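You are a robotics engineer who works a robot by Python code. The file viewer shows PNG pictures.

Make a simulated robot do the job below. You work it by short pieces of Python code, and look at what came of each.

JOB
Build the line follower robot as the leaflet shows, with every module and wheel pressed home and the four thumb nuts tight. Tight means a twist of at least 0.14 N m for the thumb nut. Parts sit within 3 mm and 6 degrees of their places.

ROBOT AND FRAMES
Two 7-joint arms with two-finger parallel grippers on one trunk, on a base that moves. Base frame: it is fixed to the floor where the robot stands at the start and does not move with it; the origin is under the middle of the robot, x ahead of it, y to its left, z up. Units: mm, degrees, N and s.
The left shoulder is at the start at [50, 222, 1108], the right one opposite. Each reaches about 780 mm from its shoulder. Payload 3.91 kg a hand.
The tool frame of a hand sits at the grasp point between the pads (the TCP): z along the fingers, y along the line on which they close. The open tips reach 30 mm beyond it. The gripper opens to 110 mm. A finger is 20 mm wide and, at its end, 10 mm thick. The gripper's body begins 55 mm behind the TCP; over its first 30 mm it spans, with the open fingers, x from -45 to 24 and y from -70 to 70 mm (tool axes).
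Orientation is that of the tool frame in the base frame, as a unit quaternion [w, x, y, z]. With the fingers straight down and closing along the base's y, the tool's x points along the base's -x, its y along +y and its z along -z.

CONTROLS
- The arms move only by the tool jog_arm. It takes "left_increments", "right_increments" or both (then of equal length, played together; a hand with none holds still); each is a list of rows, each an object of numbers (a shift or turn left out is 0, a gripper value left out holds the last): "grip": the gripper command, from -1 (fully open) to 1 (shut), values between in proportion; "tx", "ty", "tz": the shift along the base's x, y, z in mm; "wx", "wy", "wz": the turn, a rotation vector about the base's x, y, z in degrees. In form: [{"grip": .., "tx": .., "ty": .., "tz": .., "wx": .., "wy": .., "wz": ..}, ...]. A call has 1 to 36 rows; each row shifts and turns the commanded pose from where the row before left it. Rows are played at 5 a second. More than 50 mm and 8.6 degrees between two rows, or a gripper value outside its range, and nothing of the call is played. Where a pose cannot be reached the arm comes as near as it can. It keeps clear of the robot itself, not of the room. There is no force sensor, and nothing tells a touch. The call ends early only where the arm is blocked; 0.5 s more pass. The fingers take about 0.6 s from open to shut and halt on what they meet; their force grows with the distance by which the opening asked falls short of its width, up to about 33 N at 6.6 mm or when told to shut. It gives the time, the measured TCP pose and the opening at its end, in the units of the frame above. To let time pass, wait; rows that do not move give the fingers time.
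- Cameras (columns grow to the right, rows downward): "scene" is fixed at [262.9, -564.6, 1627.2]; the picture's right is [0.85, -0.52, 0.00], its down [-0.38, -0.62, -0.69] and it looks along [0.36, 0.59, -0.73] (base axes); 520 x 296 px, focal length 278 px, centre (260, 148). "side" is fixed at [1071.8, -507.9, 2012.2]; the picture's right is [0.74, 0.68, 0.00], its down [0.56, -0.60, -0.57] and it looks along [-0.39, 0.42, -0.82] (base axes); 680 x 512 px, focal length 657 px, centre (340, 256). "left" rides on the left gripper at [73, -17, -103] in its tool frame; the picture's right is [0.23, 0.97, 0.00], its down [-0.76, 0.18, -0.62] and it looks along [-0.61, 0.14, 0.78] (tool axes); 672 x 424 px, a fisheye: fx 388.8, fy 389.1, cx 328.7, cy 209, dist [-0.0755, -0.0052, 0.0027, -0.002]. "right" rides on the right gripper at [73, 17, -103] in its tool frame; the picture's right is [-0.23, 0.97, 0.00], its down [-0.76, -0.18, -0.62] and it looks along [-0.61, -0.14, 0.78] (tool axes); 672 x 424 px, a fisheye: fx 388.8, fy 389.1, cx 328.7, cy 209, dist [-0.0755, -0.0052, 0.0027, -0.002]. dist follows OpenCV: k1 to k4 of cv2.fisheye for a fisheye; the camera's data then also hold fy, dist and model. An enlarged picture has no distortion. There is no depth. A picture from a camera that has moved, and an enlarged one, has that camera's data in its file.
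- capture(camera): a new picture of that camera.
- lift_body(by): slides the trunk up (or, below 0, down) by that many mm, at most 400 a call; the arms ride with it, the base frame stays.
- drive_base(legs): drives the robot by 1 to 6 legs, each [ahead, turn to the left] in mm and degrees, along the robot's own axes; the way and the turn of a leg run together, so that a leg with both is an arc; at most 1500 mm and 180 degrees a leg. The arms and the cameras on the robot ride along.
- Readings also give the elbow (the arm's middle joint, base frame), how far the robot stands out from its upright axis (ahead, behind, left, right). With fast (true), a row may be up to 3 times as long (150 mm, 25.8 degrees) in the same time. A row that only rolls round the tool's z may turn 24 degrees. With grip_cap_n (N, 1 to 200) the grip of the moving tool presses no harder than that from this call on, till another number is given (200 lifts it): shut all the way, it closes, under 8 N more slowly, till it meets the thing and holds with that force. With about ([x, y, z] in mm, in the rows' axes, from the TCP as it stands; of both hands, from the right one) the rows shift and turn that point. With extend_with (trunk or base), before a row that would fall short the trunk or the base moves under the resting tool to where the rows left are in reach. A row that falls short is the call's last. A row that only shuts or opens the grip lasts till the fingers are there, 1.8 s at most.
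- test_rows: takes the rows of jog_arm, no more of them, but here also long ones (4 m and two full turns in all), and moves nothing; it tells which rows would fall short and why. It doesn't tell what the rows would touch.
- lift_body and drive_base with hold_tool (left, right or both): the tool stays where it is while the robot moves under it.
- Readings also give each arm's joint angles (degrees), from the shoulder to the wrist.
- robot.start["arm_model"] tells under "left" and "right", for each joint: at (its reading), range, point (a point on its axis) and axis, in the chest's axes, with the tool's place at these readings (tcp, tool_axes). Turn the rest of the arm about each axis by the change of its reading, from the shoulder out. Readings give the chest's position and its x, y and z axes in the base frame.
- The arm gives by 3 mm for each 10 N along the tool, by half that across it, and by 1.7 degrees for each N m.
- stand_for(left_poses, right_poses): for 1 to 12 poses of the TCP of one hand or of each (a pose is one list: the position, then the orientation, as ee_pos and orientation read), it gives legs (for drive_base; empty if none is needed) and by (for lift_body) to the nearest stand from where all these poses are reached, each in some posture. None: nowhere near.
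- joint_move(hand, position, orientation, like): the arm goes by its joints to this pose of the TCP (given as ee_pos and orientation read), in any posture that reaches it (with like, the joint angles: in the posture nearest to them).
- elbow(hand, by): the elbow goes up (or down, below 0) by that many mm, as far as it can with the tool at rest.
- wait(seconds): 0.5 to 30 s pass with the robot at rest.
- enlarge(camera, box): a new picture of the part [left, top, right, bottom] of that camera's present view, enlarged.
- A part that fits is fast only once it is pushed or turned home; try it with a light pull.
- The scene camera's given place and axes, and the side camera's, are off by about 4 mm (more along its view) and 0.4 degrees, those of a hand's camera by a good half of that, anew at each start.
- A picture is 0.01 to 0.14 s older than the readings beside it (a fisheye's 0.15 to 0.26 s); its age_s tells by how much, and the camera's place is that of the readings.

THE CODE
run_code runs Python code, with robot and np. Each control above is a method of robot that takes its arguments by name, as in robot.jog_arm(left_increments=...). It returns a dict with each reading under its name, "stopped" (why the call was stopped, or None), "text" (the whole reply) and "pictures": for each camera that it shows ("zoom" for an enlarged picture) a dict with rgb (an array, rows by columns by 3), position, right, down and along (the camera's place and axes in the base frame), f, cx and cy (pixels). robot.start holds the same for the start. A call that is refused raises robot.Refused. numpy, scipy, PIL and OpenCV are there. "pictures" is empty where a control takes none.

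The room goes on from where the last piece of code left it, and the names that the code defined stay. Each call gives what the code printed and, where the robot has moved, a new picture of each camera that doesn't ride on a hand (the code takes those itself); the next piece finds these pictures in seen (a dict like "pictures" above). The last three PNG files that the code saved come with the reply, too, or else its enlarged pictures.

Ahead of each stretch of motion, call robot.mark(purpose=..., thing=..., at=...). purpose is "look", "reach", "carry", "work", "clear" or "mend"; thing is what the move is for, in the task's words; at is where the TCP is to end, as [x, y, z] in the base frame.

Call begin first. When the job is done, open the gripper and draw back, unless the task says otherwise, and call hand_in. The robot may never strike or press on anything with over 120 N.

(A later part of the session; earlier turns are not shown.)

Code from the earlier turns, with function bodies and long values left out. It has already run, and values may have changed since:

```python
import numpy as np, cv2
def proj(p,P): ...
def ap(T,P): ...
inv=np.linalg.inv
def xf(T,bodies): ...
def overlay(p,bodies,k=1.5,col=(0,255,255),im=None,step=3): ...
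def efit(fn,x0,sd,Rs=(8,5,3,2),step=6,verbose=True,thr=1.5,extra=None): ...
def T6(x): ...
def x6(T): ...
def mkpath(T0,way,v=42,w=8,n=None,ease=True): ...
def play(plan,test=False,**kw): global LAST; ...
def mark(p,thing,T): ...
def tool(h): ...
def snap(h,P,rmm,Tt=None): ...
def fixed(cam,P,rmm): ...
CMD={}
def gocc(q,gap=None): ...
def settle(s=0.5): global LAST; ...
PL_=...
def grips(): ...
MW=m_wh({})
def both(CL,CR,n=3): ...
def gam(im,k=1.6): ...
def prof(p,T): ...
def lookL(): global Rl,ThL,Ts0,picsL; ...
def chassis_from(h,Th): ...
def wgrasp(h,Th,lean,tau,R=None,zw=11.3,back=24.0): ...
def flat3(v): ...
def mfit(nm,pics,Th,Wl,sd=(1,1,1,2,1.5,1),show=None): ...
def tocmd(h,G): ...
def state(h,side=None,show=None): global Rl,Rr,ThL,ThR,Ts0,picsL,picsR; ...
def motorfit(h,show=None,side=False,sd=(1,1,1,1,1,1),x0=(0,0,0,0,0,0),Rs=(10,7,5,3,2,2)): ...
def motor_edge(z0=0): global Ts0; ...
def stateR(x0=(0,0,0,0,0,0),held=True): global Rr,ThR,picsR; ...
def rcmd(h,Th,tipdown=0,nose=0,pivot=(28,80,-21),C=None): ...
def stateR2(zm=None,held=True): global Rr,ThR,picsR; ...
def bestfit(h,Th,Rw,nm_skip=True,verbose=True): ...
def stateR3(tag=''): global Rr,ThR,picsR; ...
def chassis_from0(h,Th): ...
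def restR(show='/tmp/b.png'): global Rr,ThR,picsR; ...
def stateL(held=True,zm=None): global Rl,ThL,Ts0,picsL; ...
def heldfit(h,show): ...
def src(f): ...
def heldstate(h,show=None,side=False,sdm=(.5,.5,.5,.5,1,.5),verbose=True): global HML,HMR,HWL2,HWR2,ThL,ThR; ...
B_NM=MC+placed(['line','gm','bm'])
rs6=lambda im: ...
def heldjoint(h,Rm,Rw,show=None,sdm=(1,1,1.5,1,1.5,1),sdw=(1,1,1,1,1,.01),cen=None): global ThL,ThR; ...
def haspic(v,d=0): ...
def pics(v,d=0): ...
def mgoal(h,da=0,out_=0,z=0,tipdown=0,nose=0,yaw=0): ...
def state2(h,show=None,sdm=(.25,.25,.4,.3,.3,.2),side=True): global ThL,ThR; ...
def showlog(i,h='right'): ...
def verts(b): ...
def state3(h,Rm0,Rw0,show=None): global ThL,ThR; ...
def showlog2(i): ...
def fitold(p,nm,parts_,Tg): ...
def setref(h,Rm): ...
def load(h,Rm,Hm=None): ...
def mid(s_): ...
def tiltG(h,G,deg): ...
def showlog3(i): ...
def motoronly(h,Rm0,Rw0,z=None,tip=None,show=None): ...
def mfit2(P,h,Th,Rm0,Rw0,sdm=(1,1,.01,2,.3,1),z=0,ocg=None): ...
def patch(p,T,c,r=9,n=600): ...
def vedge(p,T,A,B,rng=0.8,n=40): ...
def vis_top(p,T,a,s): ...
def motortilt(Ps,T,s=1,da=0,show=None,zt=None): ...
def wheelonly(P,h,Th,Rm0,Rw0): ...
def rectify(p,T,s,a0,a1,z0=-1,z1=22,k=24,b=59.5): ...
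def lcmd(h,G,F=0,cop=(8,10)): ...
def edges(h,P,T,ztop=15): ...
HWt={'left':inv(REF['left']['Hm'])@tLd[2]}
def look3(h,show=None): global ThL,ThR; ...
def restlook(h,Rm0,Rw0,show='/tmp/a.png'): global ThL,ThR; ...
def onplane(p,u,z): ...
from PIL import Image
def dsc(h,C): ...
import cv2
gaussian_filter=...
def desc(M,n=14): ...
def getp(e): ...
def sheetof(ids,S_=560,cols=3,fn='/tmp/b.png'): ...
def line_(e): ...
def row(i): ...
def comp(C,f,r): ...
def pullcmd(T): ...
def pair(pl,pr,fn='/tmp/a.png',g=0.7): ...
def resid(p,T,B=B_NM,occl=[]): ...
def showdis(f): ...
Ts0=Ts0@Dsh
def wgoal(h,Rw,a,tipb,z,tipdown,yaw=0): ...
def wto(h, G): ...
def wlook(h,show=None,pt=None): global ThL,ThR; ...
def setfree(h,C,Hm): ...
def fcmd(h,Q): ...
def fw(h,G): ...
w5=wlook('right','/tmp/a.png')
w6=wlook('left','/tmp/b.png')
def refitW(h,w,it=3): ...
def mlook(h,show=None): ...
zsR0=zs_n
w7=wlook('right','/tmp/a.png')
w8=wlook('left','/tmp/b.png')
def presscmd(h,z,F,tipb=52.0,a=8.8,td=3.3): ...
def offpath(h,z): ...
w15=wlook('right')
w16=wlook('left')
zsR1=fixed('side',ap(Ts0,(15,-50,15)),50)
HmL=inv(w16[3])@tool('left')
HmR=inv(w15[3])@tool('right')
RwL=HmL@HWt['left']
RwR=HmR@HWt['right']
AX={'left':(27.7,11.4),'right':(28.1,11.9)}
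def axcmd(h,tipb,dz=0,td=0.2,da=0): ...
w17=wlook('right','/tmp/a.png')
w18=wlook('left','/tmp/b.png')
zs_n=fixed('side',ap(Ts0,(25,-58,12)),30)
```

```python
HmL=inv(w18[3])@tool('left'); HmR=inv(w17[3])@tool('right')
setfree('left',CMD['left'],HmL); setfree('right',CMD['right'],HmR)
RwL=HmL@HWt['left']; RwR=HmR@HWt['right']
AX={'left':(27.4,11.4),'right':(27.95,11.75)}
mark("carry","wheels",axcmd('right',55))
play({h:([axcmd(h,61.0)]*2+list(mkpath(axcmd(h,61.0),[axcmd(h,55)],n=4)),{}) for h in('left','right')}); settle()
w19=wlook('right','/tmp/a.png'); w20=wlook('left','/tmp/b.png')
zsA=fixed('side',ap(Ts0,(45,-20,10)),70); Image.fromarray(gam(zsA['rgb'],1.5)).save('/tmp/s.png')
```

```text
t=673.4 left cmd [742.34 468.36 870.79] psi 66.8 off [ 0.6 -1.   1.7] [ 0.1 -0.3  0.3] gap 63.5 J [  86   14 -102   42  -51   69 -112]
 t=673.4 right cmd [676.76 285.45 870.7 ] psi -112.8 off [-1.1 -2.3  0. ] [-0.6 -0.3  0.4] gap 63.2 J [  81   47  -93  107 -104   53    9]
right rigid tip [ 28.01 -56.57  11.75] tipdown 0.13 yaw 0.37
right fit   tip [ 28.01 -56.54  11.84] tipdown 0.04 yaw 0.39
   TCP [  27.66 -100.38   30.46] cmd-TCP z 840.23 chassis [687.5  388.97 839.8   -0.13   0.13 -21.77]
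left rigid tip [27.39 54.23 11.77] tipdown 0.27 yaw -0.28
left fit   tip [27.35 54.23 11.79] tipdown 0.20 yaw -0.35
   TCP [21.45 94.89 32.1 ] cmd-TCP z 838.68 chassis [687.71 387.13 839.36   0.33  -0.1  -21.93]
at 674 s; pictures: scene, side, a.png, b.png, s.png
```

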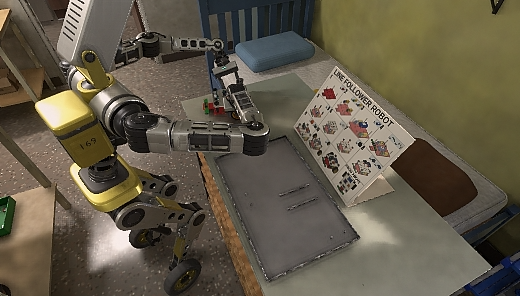

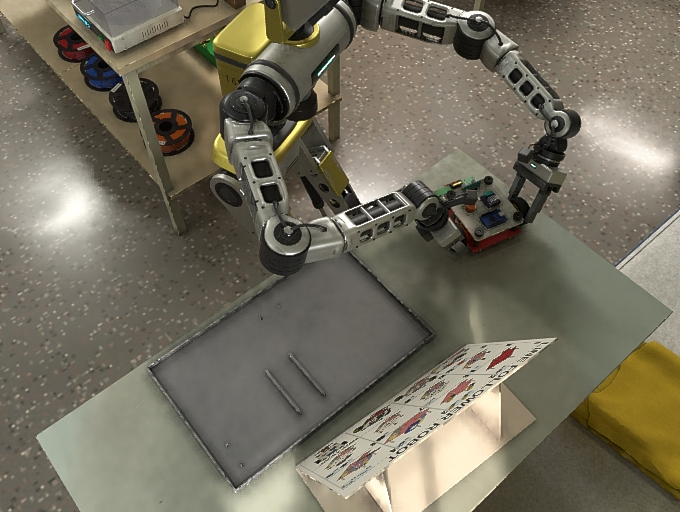

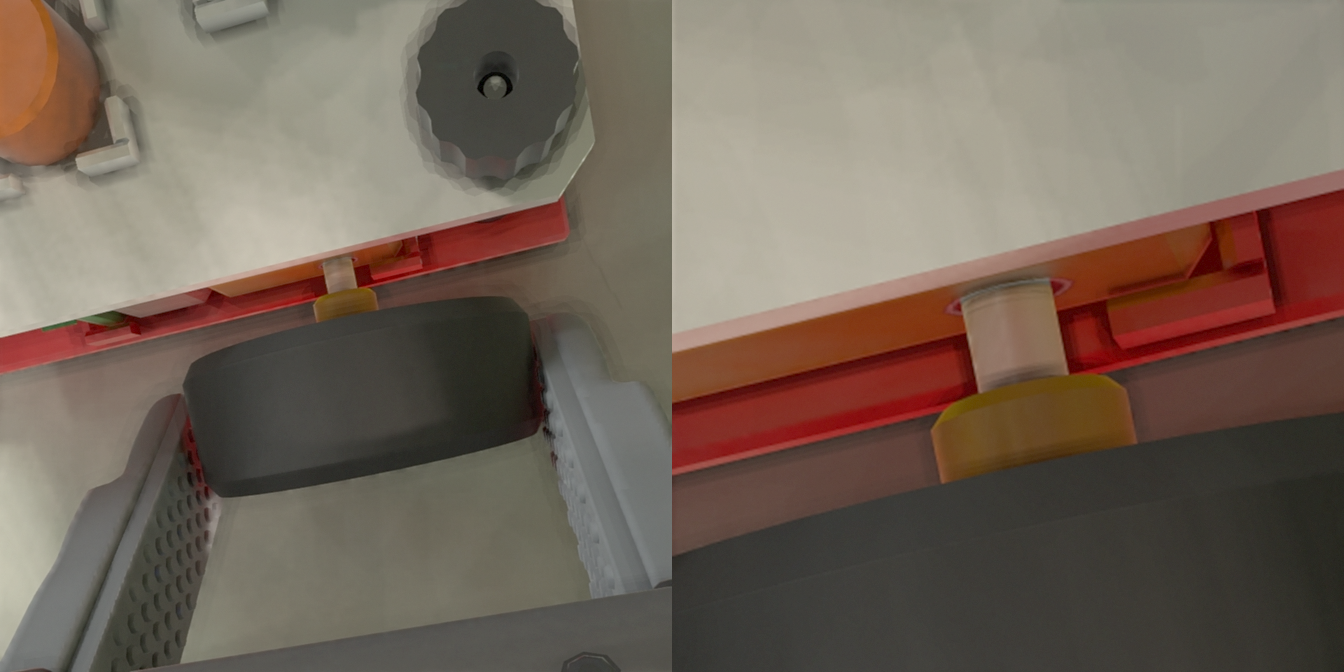

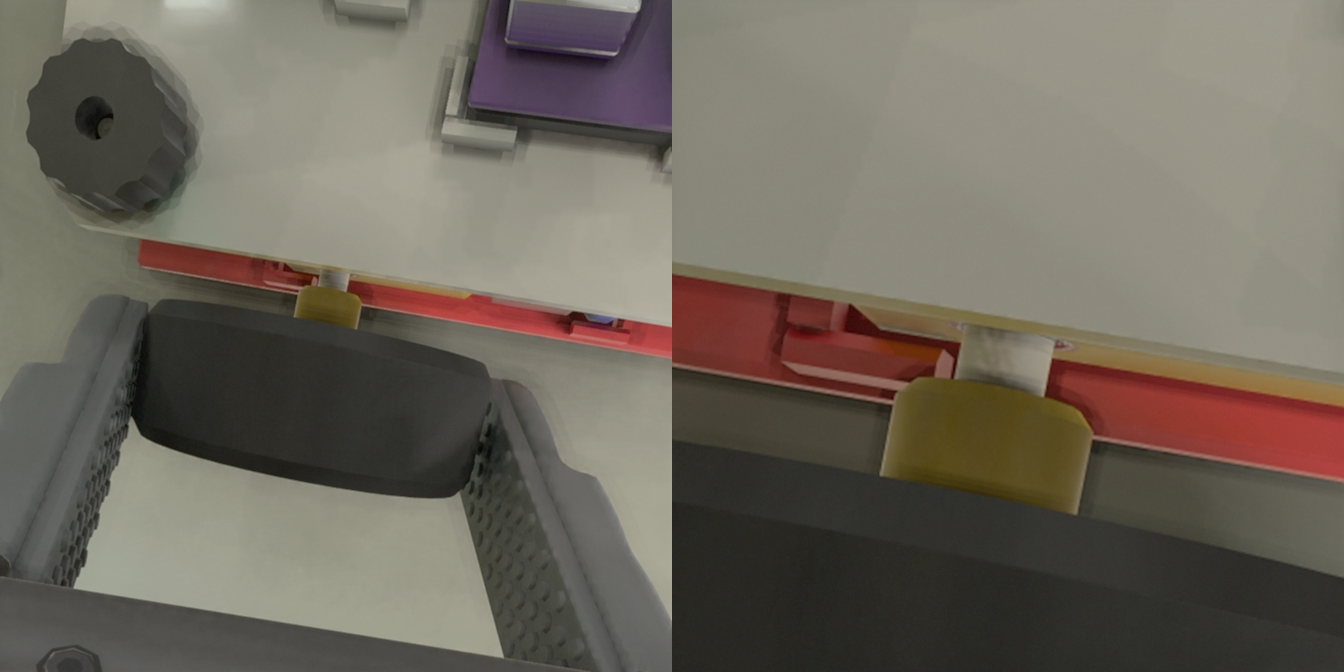

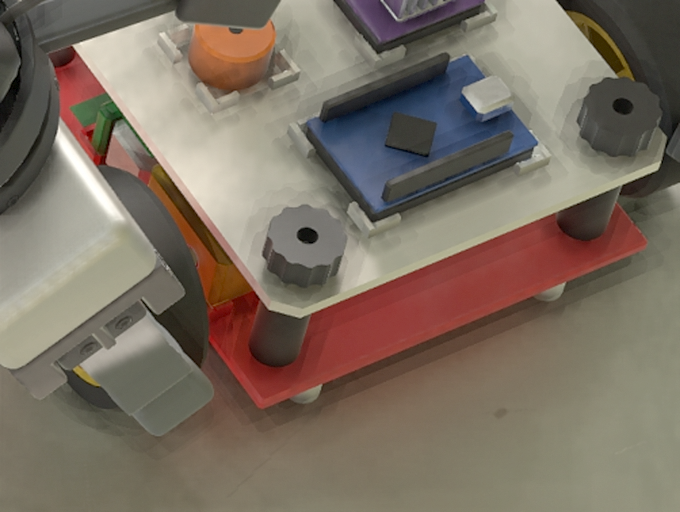

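```python
CL0_,CR0_=CMD['left'].copy(),CMD['right'].copy()
CLu=CL0_.copy(); CRu=CR0_.copy(); CLu[2,3]+=2.6; CRu[2,3]+=2.4
mark("work","motors: light pull",CRu)
both(CLu,CRu,3)
w21=wlook('right','/tmp/a.png'); w22=wlook('left','/tmp/b.png')
zsB=fixed('side',ap(Ts0,(45,-20,10)),70)
def dimg(pa,pb,k=400):
    a=cv2.cvtColor(pa['rgb'],cv2.COLOR_RGB2GRAY).astype(float); b=cv2.cvtColor(pb['rgb'],cv2.COLOR_RGB2GRAY).astype(float)
    d=gaussian_filter(np.log(b+8)-np.log(a+8),1.0); d-=np.median(d)
    return np.repeat(np.clip(128+d*k,0,255)[...,None],3,2).astype(np.uint8)
Image.fromarray(np.hstack([gam(zsB['rgb'],1.5),dimg(zsA,zsB)])).save('/tmp/s.png')
```

```text
t=675.0 left cmd [742.34 468.36 873.39] psi 66.8 off [ 1.2 -2.2 -0.2] [-0.1 -0.1  0.2] gap 63.5 J [  86   14 -102   43  -51   69 -111]
 t=675.0 right cmd [676.76 285.45 873.1 ] psi -112.8 off [-0.9  0.  -1.3] [-0.6 -0.4  0.4] gap 63.2 J [  81   47  -93  107 -104   53   10]
right rigid tip [ 28.1  -55.99  12.25] tipdown 0.04 yaw 0.36
right fit   tip [ 28.1  -55.97  12.35] tipdown -0.04 yaw 0.38
   TCP [ 27.86 -99.83  30.9 ] cmd-TCP z 842.20 chassis [686.53 388.78 840.08  -0.29  -0.19 -21.75]
left rigid tip [27.42 53.38 13.59] tipdown 0.79 yaw -0.30
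left fit   tip [27.37 53.38 13.6 ] tipdown 0.71 yaw -0.37
   TCP [21.58 93.86 34.32] cmd-TCP z 839.07 chassis [688.54 386.99 839.56  -0.3   -0.15 -21.95]
at 676 s; pictures: scene, side, a.png, b.png, s.png
```

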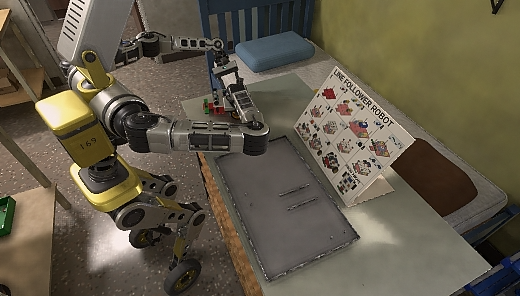

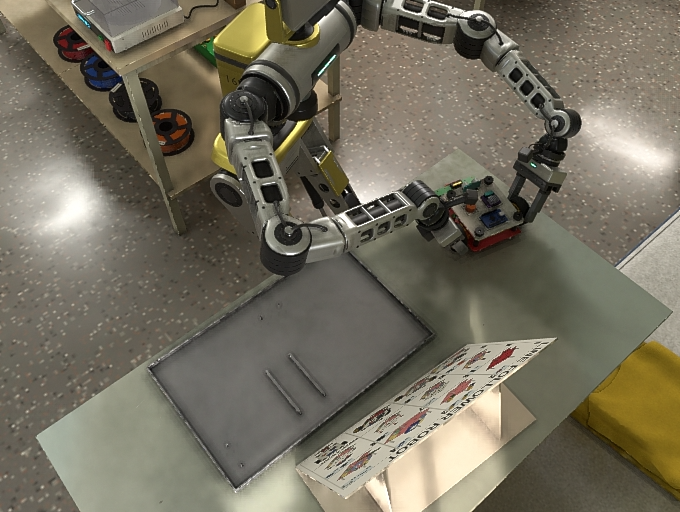

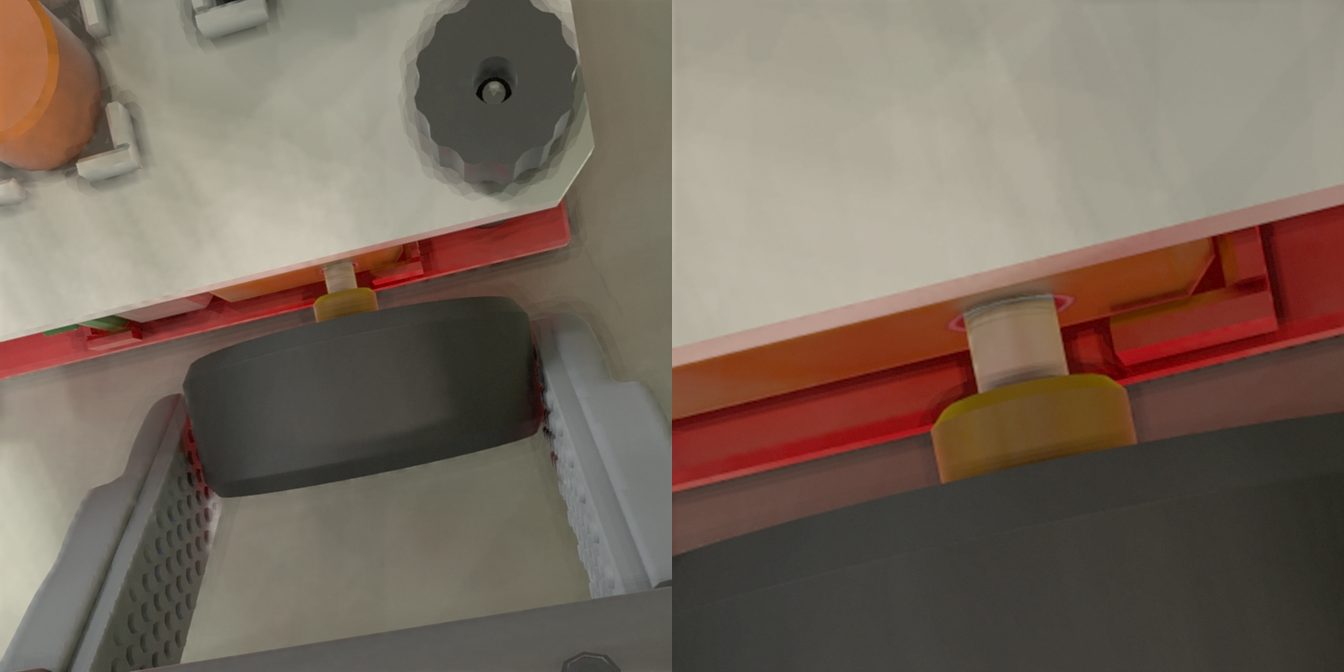

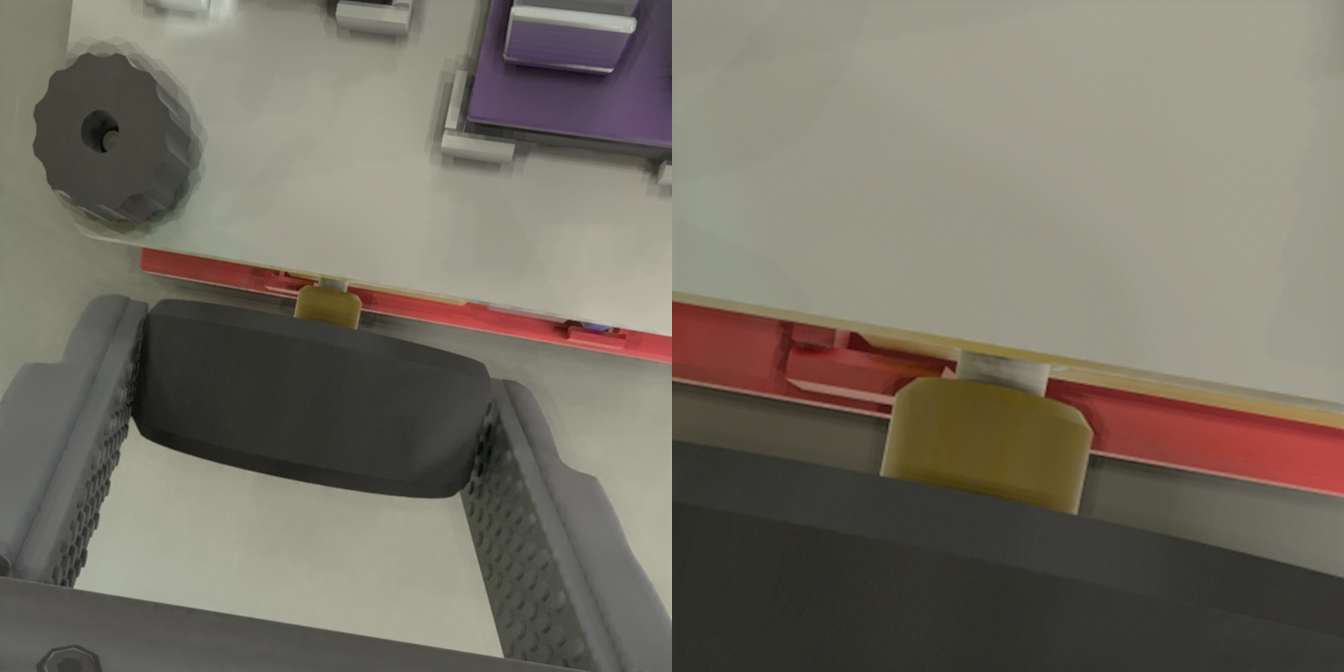

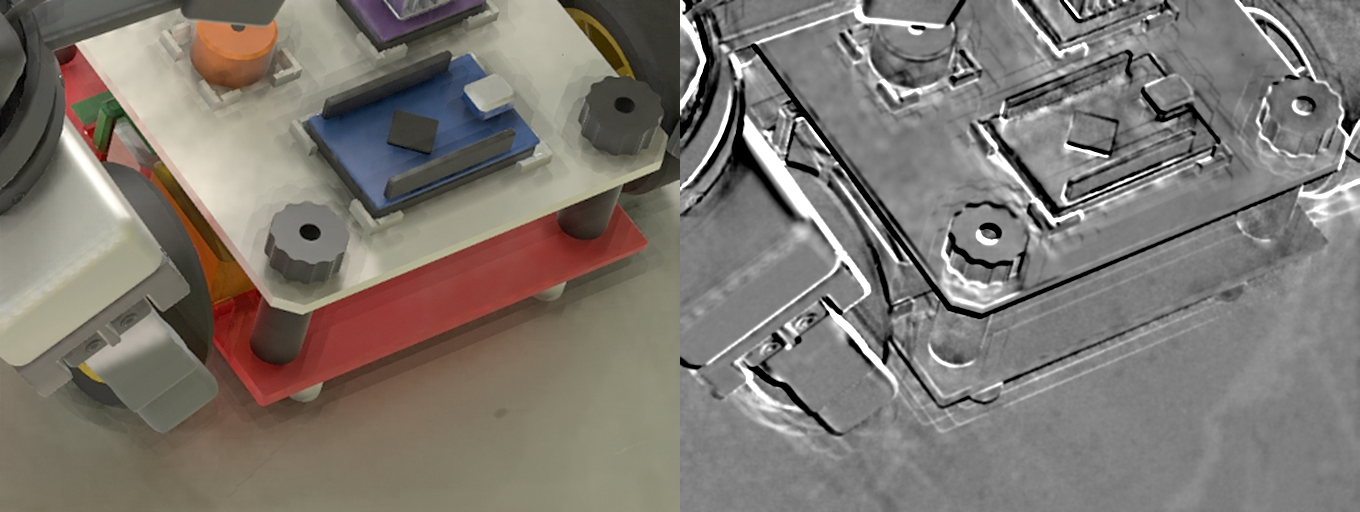

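```python
mL2=mlook('left','/tmp/a.png'); mR2=mlook('right')
rows_=[]
for P_,Th_ in ((w20[2],w20[3]),(w22[2],w22[3])):
    # top-down rectification onto the plane z=5 round the motor's rear and front corners
    tiles=[]
    for a0,a1 in ((20,46),(-30,6)):
        A_,B_=np.meshgrid(np.arange(a0,a1,0.04),np.arange(55,66,0.04))
        pts=ap(Th_,np.stack([A_.ravel(),B_.ravel(),np.full(A_.size,4.9)],1))
        p=P_[0]; uv=np.asarray(proj(p,pts))[:,:2].astype(np.float32)
        tiles.append(gam(cv2.remap(p['rgb'],uv[:,0].reshape(A_.shape),uv[:,1].reshape(A_.shape),cv2.INTER_CUBIC),1.5))
    rows_.append(np.hstack(tiles))
Image.fromarray(np.vstack(rows_)).save('/tmp/b.png')
Image.fromarray(np.hstack([gam(mL2[1][i]['rgb'],1.5) for i in (1,2)])).save('/tmp/a.png')
```

```text
left motor da -0.34 out -0.08 z 0.43 | roll out 2.08 pitch 0.15 yaw -0.37
   edges: rear 37.62 front -23.22 lower 2.58 -> middle 7.22 out(5mm) -0.08 lean out 1.20 nose 0.13
right motor da 0.01 out 0.06 z 0.04 | roll out -0.58 pitch -0.33 yaw -0.18
   edges: rear 39.31 front -22.53 lower 1.97 -> middle 8.87 out(5mm) 0.37 lean out 1.62 nose -4.28
at 676 s; pictures: b.png, a.png
```

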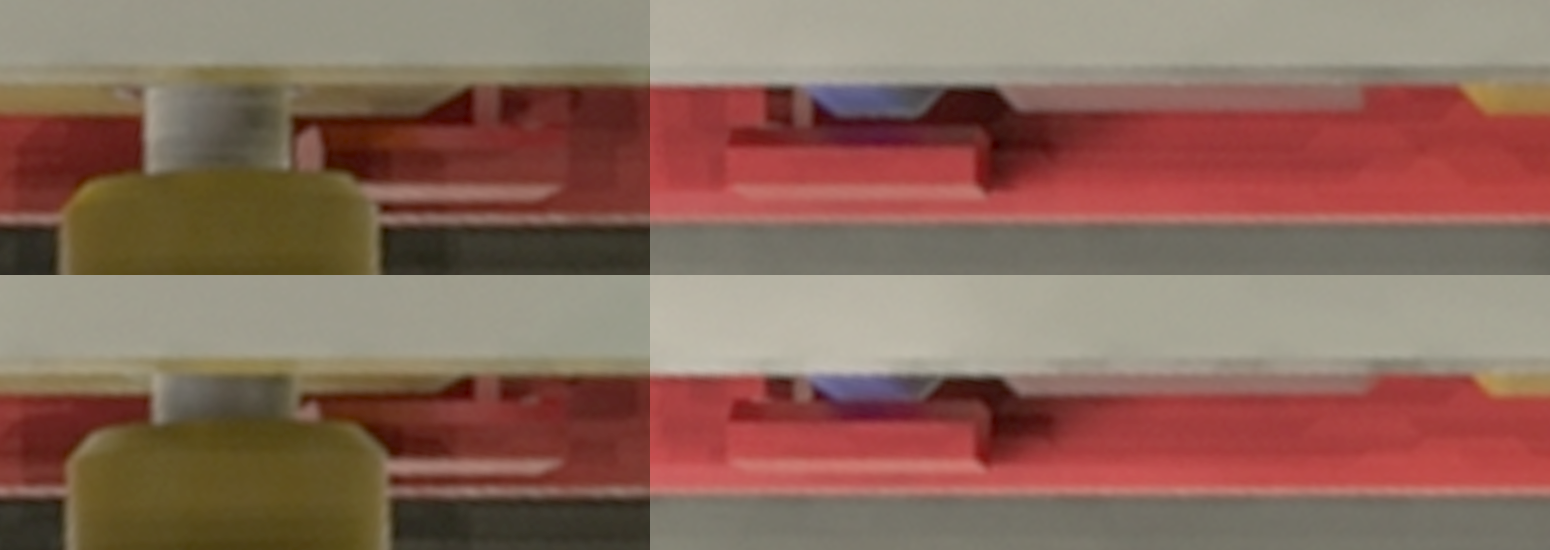

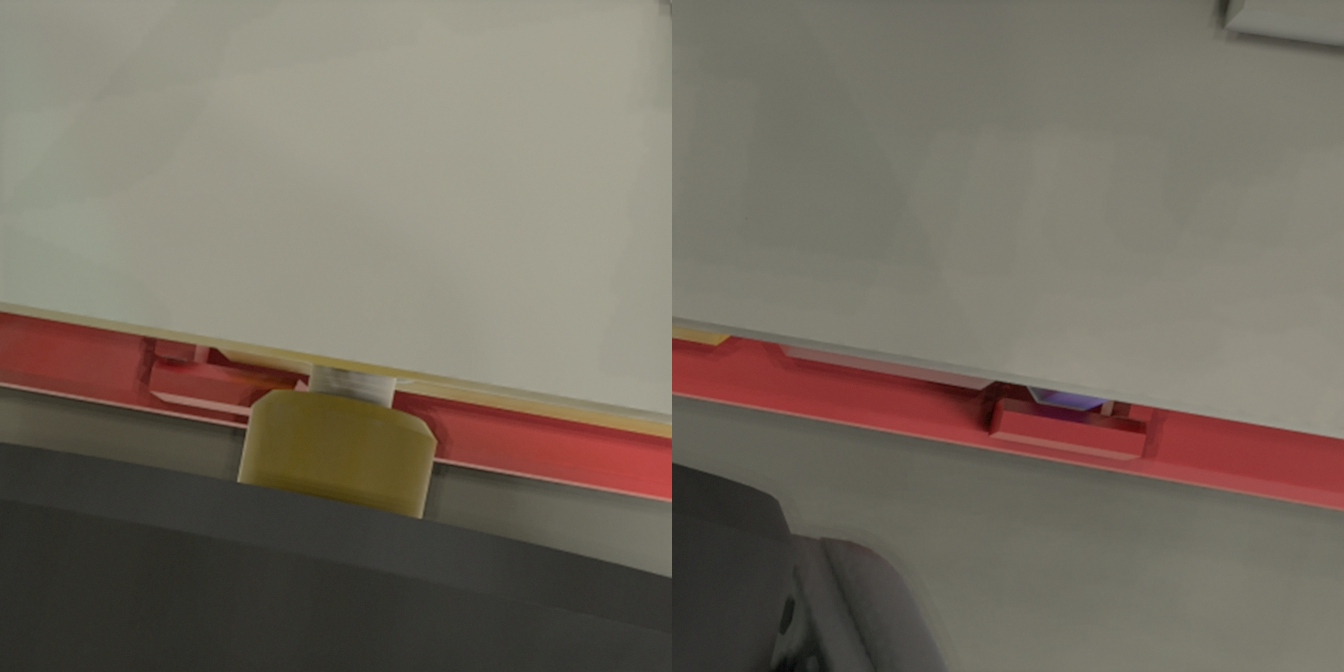

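```python
def mfitP(h,P,Th,W,z0=0.0):
    s=1 if h=='left' else -1; Mm=PL_['bm' if s>0 else 'gm'][1]; N=T6([8,s*49.96,z0,0,0,0])
    oc=gocc(P[0])+xf(W,MW)
    fn=lambda x:[(p,xf(Th@T6(x[:6]),B_NM)+xf(Th@T6(x[:6])@N@T6(x[6:]),Mm)+oc) for p in P]
    x=efit(fn,np.zeros(12),(0.5,0.5,0.5,0.2,0.2,0.3)+(0.7,0.7,1.0,1.5,1,0.7),Rs=(7,5,3,2,2),step=3,verbose=False)
    print(h,'motor da %.2f out %.2f z %.2f | roll out %.2f pitch %.2f yaw %.2f'%(x[6],s*x[7],x[8]+z0,-s*x[9],x[10],x[11]))
def topview(P,Th,s,spans=((20,46),(-30,6)),z=2.0,i=0):
    tiles=[]
    for a0,a1 in spans:
        A_,B_=np.meshgrid(np.arange(a0,a1,0.04),np.arange(56,64,0.04))
        pts=ap(Th,np.stack([A_.ravel(),s*B_.ravel(),np.full(A_.size,z)],1))
        p=P[i]; uv=np.asarray(proj(p,pts))[:,:2].astype(np.float32)
        tiles.append(gam(cv2.remap(p['rgb'],uv[:,0].reshape(A_.shape),uv[:,1].reshape(A_.shape),cv2.INTER_CUBIC),1.5))
    return np.hstack(tiles)
rows_=[]
for nm,w in (('perched',w6),('pressed',w16),('before in',w18),('in',w20),('lift',w22)):
    print(nm,'cam',ap(inv(w[3]),w[2][0]['position']).round(1),end=' '); mfitP('left',w[2],w[3],w[3]@w[0]); rows_.append(topview(w[2],w[3],1))
for nm,w in (('perched',w5),('pressed',w15),('before in',w17),('in',w19),('lift',w21)):
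    print(nm,end=' '); mfitP('right',w[2],w[3],w[3]@w[0])
Image.fromarray(np.vstack(rows_)).save('/tmp/b.png')
```

```text
perched cam [-15.2  85.7 171.7] left motor da -0.32 out -0.08 z 0.39 | roll out 1.17 pitch -0.25 yaw 0.32
pressed cam [-15.5  85.2 170.7] left motor da -0.02 out -0.04 z -0.19 | roll out 1.41 pitch -0.51 yaw 0.05
before in cam [  2.9  88.1 154. ] left motor da -0.09 out 0.01 z -0.17 | roll out 0.36 pitch -0.07 yaw 0.00
in cam [  2.1  80.3 153.7] left motor da -0.41 out -0.40 z 0.04 | roll out 1.30 pitch -0.06 yaw 0.03
lift cam [  2.8  78.2 155.9] left motor da -0.26 out -0.03 z 0.32 | roll out 0.80 pitch -0.25 yaw -0.32
perched right motor da -0.35 out 0.15 z -0.24 | roll out -0.21 pitch 0.07 yaw 0.18
pressed right motor da 0.02 out 0.05 z 0.02 | roll out -0.39 pitch 0.36 yaw -0.08
before in right motor da -0.08 out -0.12 z -0.61 | roll out 0.35 pitch 0.06 yaw -0.00
in right motor da -0.03 out 0.03 z -0.13 | roll out -0.35 pitch -0.21 yaw -0.12
lift right motor da -0.02 out 0.07 z -0.02 | roll out -0.63 pitch -0.18 yaw -0.12
at 676 s; pictures: b.png
```

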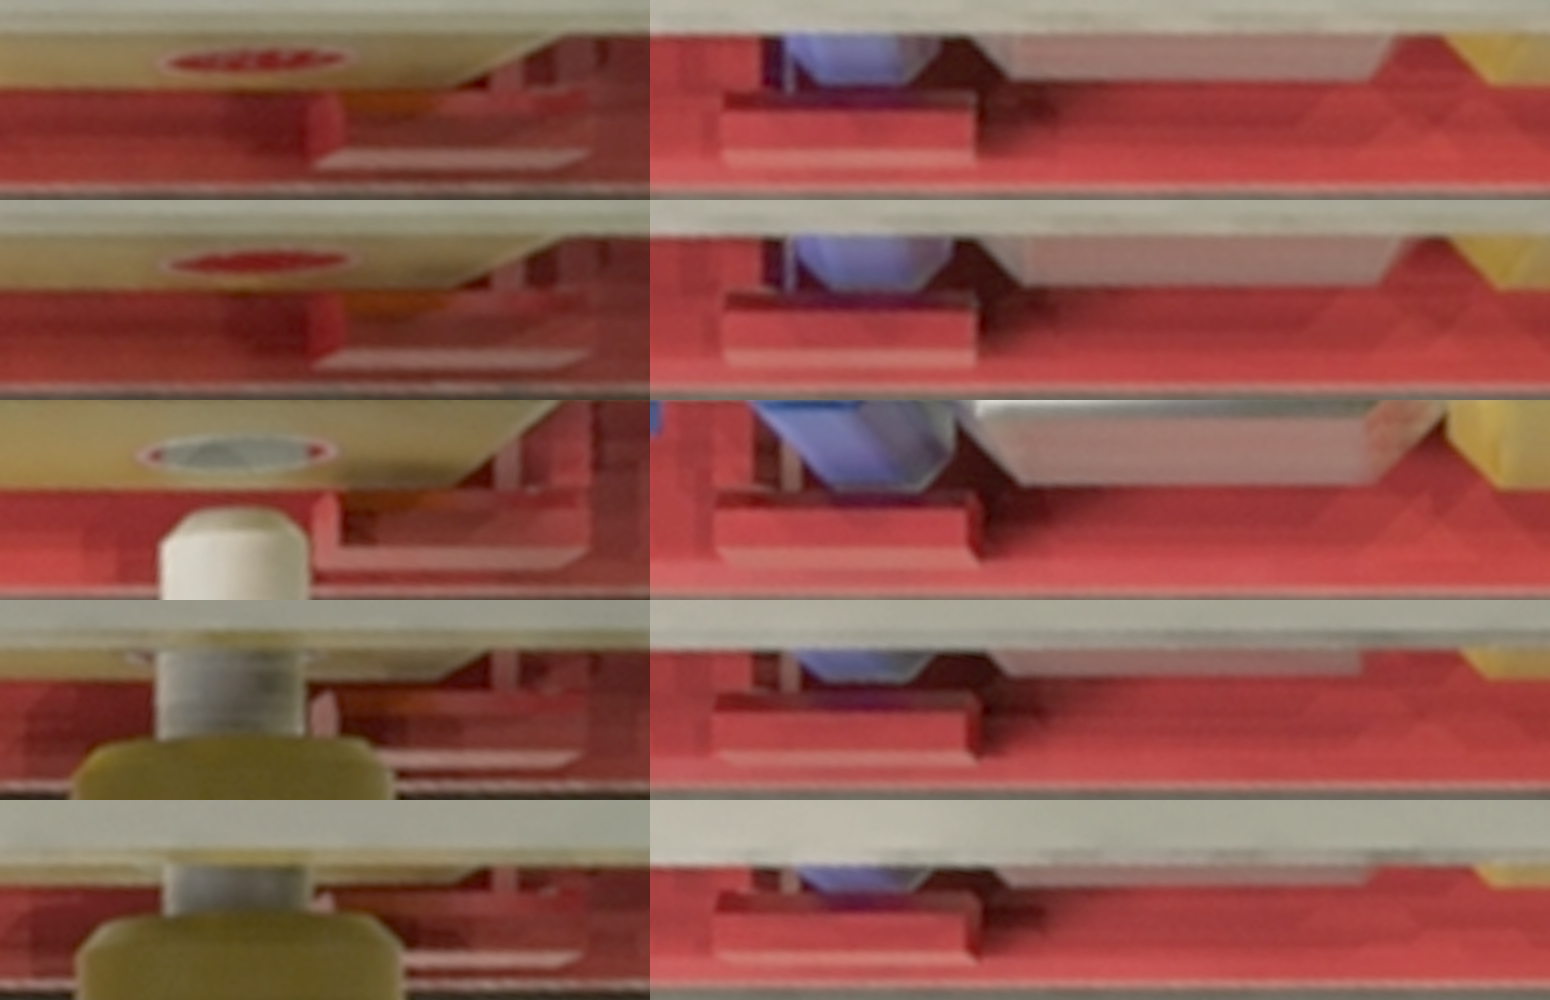

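```python
HmL=inv(w22[3])@tool('left'); setfree('left',CMD['left'],HmL); RwL=HmL@HWt['left']
def arc(th,tipb=53.3):
    t=np.radians(th)
    a=-24+52*np.cos(t)-11.05*np.sin(t)+max(0,4.9*np.tan(t)-0.4)-0.45
    z=52*np.sin(t)+11.05*np.cos(t)+0.75
    return fw('left',wgoal('left',RwL,a,tipb,z,0.7,-0.3))
pl_=[CMD['left']]*2+[arc(t) for t in (3,5,7,9,10.3,10.8)]
# right: down to level, out of the hole, up to the deck's edge
shiftR=0.7
def rgo(a,tipb,z,td): return fw('right',wgoal('right',RwR,a,tipb-shiftR,z,td))
pr_=[CR0_,rgo(28,58.5,11.9,0.2),rgo(28,64,12.5,0.3),rgo(30,68.5,20,1.3),rgo(34,68.5,33,2.8),rgo(38,66,43,3.5),rgo(39,60,44.3,3.5),rgo(39,56.8,43.8,3.5)]
mark("mend","left motor: lift clear of its catch",pl_[-1])
play({'left':(pl_,{}),'right':(pr_,{})}); settle()
w23=wlook('right','/tmp/a.png'); w24=wlook('left','/tmp/b.png')
zs_n=fixed('side',ap(Ts0,(30,45,20)),55); Image.fromarray(gam(zs_n['rgb'],1.5)).save('/tmp/s.png')
```

```text
t=677.5 left cmd [740.11 469.21 881.07] psi 66.9 off [1.7 0.2 0.1] [ 0.  -0.1  0.2] gap 63.5 J [  87   14 -101   44  -51   70 -110]
 t=677.5 right cmd [686.71 281.28 905.32] psi -112.9 off [-2.1  1.7 -0.7] [-0.5 -0.5  0.3] gap 63.2 J [ 85  46 -91 105 -98  60   7]
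right rigid tip [ 39.36 -56.91  44.07] tipdown 3.68 yaw 0.01
right fit   tip [ 39.35 -56.88  44.08] tipdown 3.61 yaw 0.04
   TCP [ 39.33 -99.47  65.46] cmd-TCP z 839.86 chassis [686.95 389.   839.81   0.22  -0.14 -22.3 ]
left rigid tip [25.23 55.41 20.52] tipdown 0.24 yaw 0.11
left fit   tip [25.18 55.41 20.49] tipdown 0.16 yaw 0.02
   TCP [19.05 96.05 40.84] cmd-TCP z 840.23 chassis [687.84 386.94 839.56   0.31  -0.12 -22.26]
at 678 s; pictures: scene, side, a.png, b.png, s.png
```

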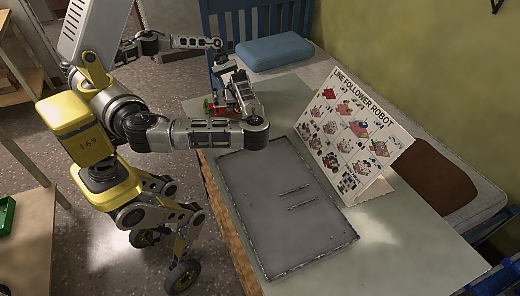

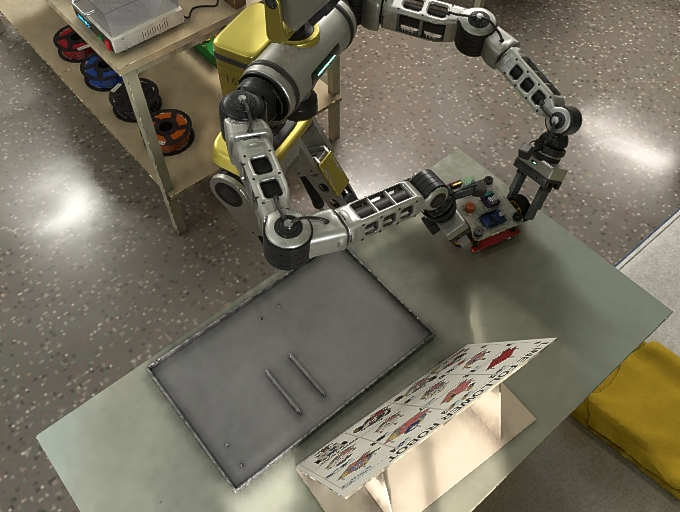

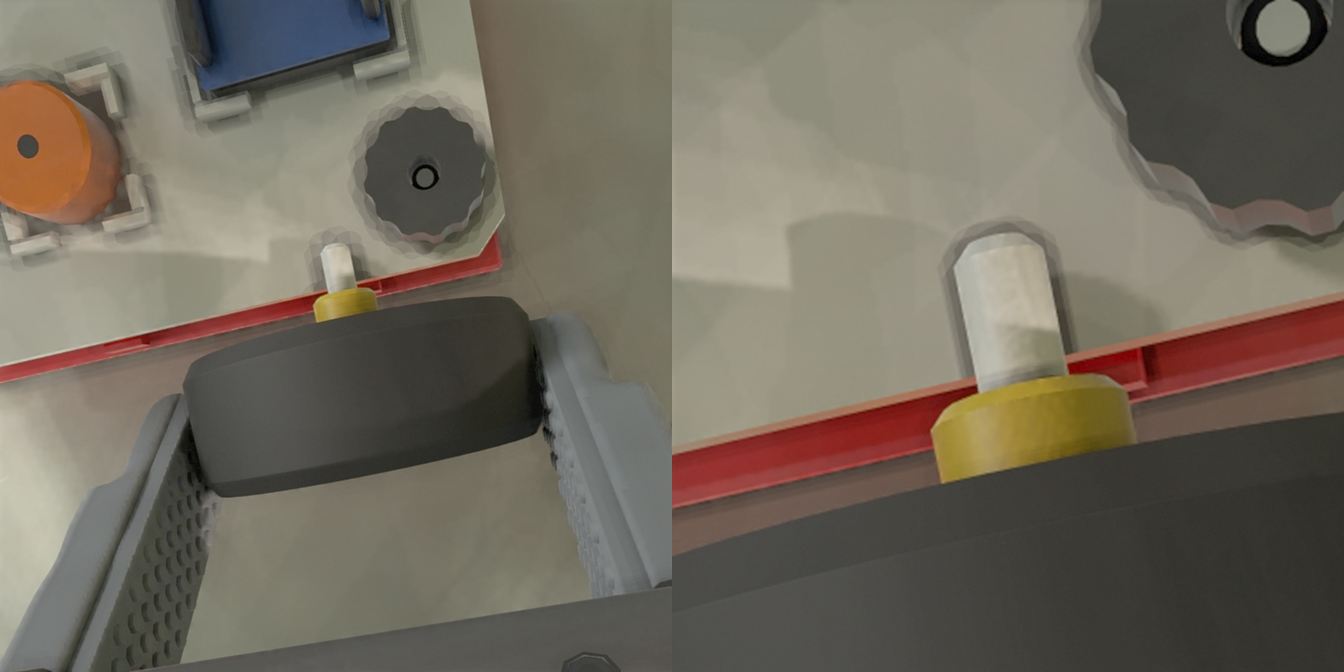

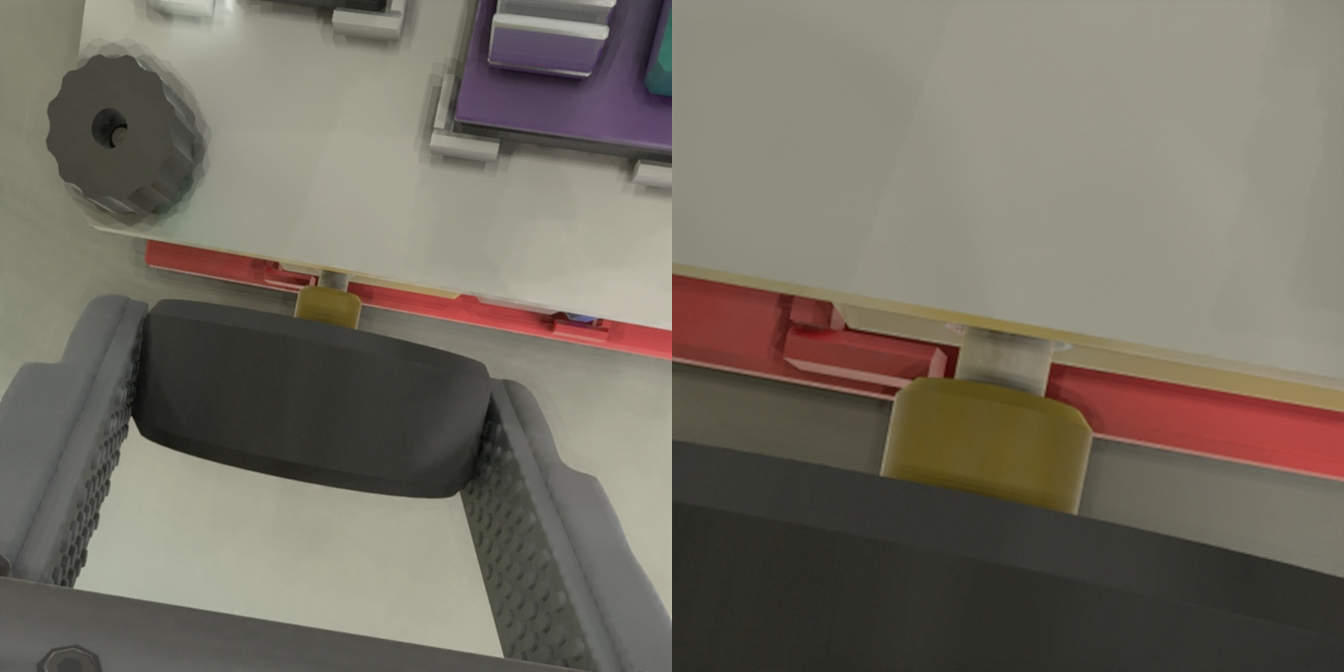

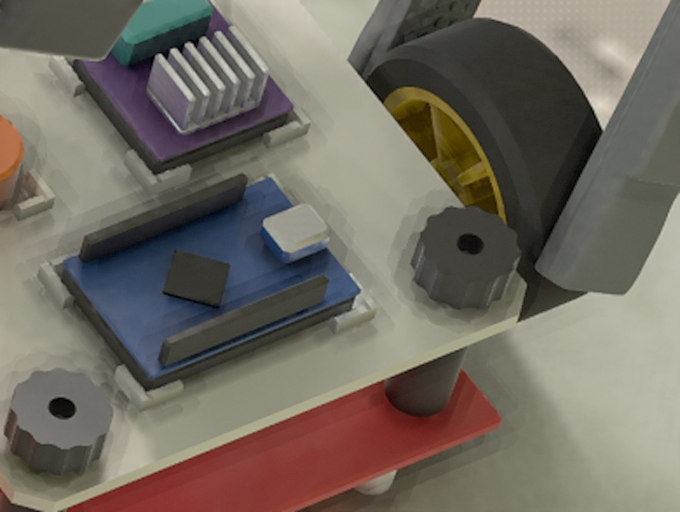

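```python
def mfitG(h,w,N,show=None):
    s=1 if h=='left' else -1; Mm=PL_['bm' if s>0 else 'gm'][1]; Th=w[3]; Tt=tool(h); W=Th@w[0]; M=Th@N
    P=[w[2][0],w[2][1],snap(h,ap(M,(-22,s*9,5)),20,Tt),snap(h,ap(M,(0,s*9,5)),22,Tt),w[2][2]]
    oc=gocc(P[0])+xf(W,MW)
    fn=lambda x:[(p,xf(Th@T6(x[:6]),B_NM)+xf(Th@T6(x[:6])@N@T6(x[6:]),Mm)+oc) for p in P]
    x=efit(fn,np.zeros(12),(0.5,0.5,0.5,0.2,0.2,0.3)+(1,1,0.7,1.5,1,1.5),Rs=(12,9,7,5,3,2,2),step=3,verbose=False)
    R_=N@T6(x[6:]); print(x6(R_),'outer bottom corners',ap(R_,[(-32,s*9.5,0),(32,s*9.5,0)]).round(2).tolist(),'hole',ap(R_,(20,s*9.5,11.05)).round(2))
    if show:
        V=fn(x); Image.fromarray(np.hstack([np.array(Image.fromarray(overlay(dict(V[i][0],rgb=gam(V[i][0]['rgb'],1.5)),V[i][1],k=1)).resize((600,600))) for i in (1,3,2)])).save(show)
    return R_
N_=T6([-24+0.4,49.96,0,0,-10,0])@T6([32,0,0,0,0,0])
Rn=mfitG('left',w24,N_,'/tmp/a.png')
```

```text
[  8.17  50.58   5.23   1.76 -10.3    1.13] outer bottom corners [[-23.52, 59.53, -0.23], [39.43, 60.61, 11.23]] hole [25.66 60.05 19.95]
at 678 s; pictures: a.png
```

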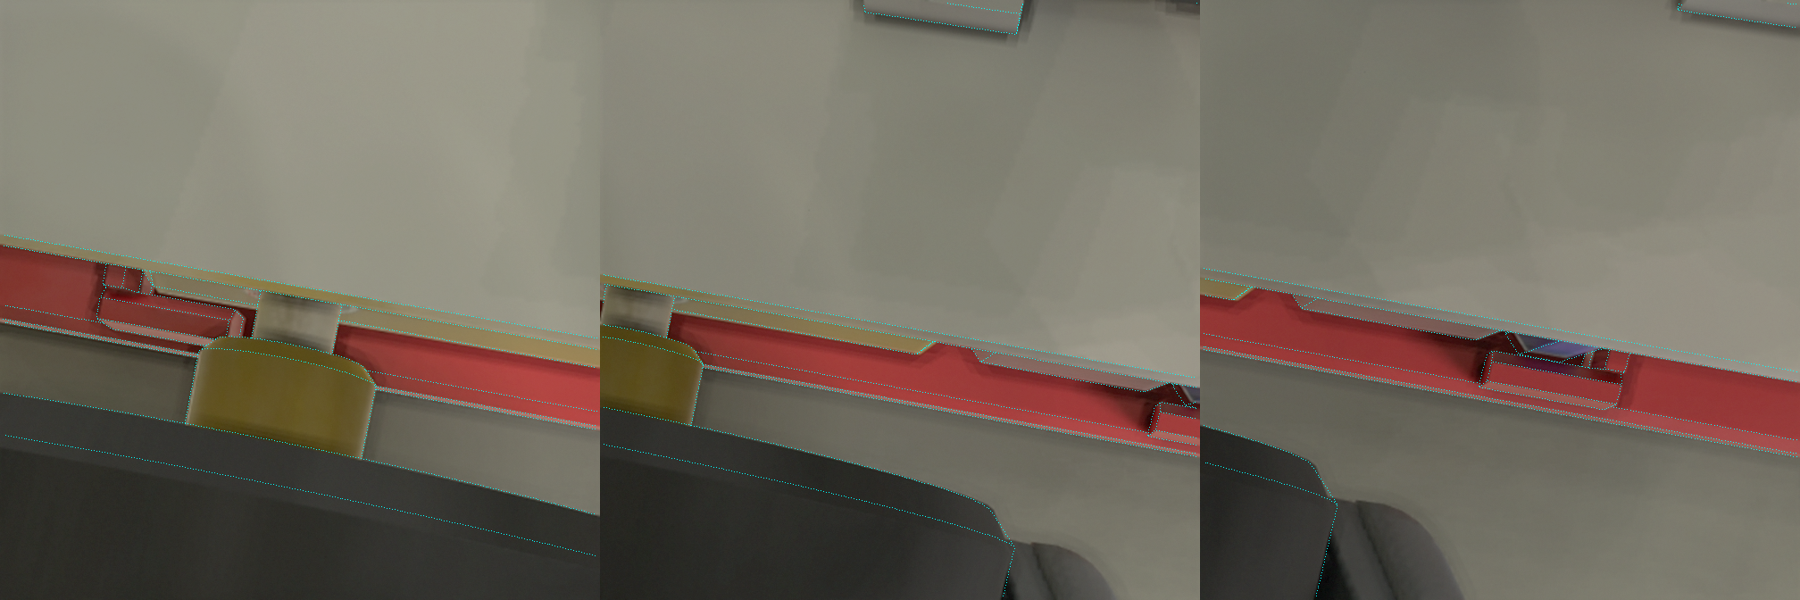

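```python
HmL=inv(w24[3])@tool('left'); setfree('left',CMD['left'],HmL); RwL=HmL@HWt['left']
def arc(th,tipb=54.4,dz=0.55):
    t=np.radians(th)
    a=-24+52*np.cos(t)-11.05*np.sin(t)+max(0,4.9*np.tan(t)-0.4)-0.45
    z=52*np.sin(t)+11.05*np.cos(t)+dz
    return fw('left',wgoal('left',RwL,a,tipb,z,0.2,0))
pl_=[arc(11.5,54.8),arc(11.5),arc(10),arc(8),arc(6),arc(4),arc(2.5),arc(1.4)]
mark("mend","left motor: back into its cradle",pl_[-1])
play({'left':(pl_,{})}); settle()
w25=wlook('left','/tmp/b.png')
Rn=mfitG('left',w25,T6([8,49.96,1.0,0,0,0]),'/tmp/a.png')
```

```text
t=679.9 left cmd [741.74 467.49 873.41] psi 66.8 off [ 1.6 -0.1  1.2] [ 0.1 -0.1  0.3] gap 63.5 J [  86   14 -101   43  -51   70 -111]
left rigid tip [27.24 54.73 12.83] tipdown 0.19 yaw 0.08
left fit   tip [27.19 54.73 12.83] tipdown 0.12 yaw 0.00
   TCP [21.08 95.39 33.12] cmd-TCP z 840.29 chassis [687.39 386.65 839.77   0.36  -0.09 -22.25]
[ 7.71 49.95  0.52 -1.89 -0.05  0.43] outer bottom corners [[-24.36, 59.21, 0.19], [39.64, 59.69, 0.24]] hole [27.63 59.96 11.27]
at 680 s; pictures: scene, side, b.png, a.png
```

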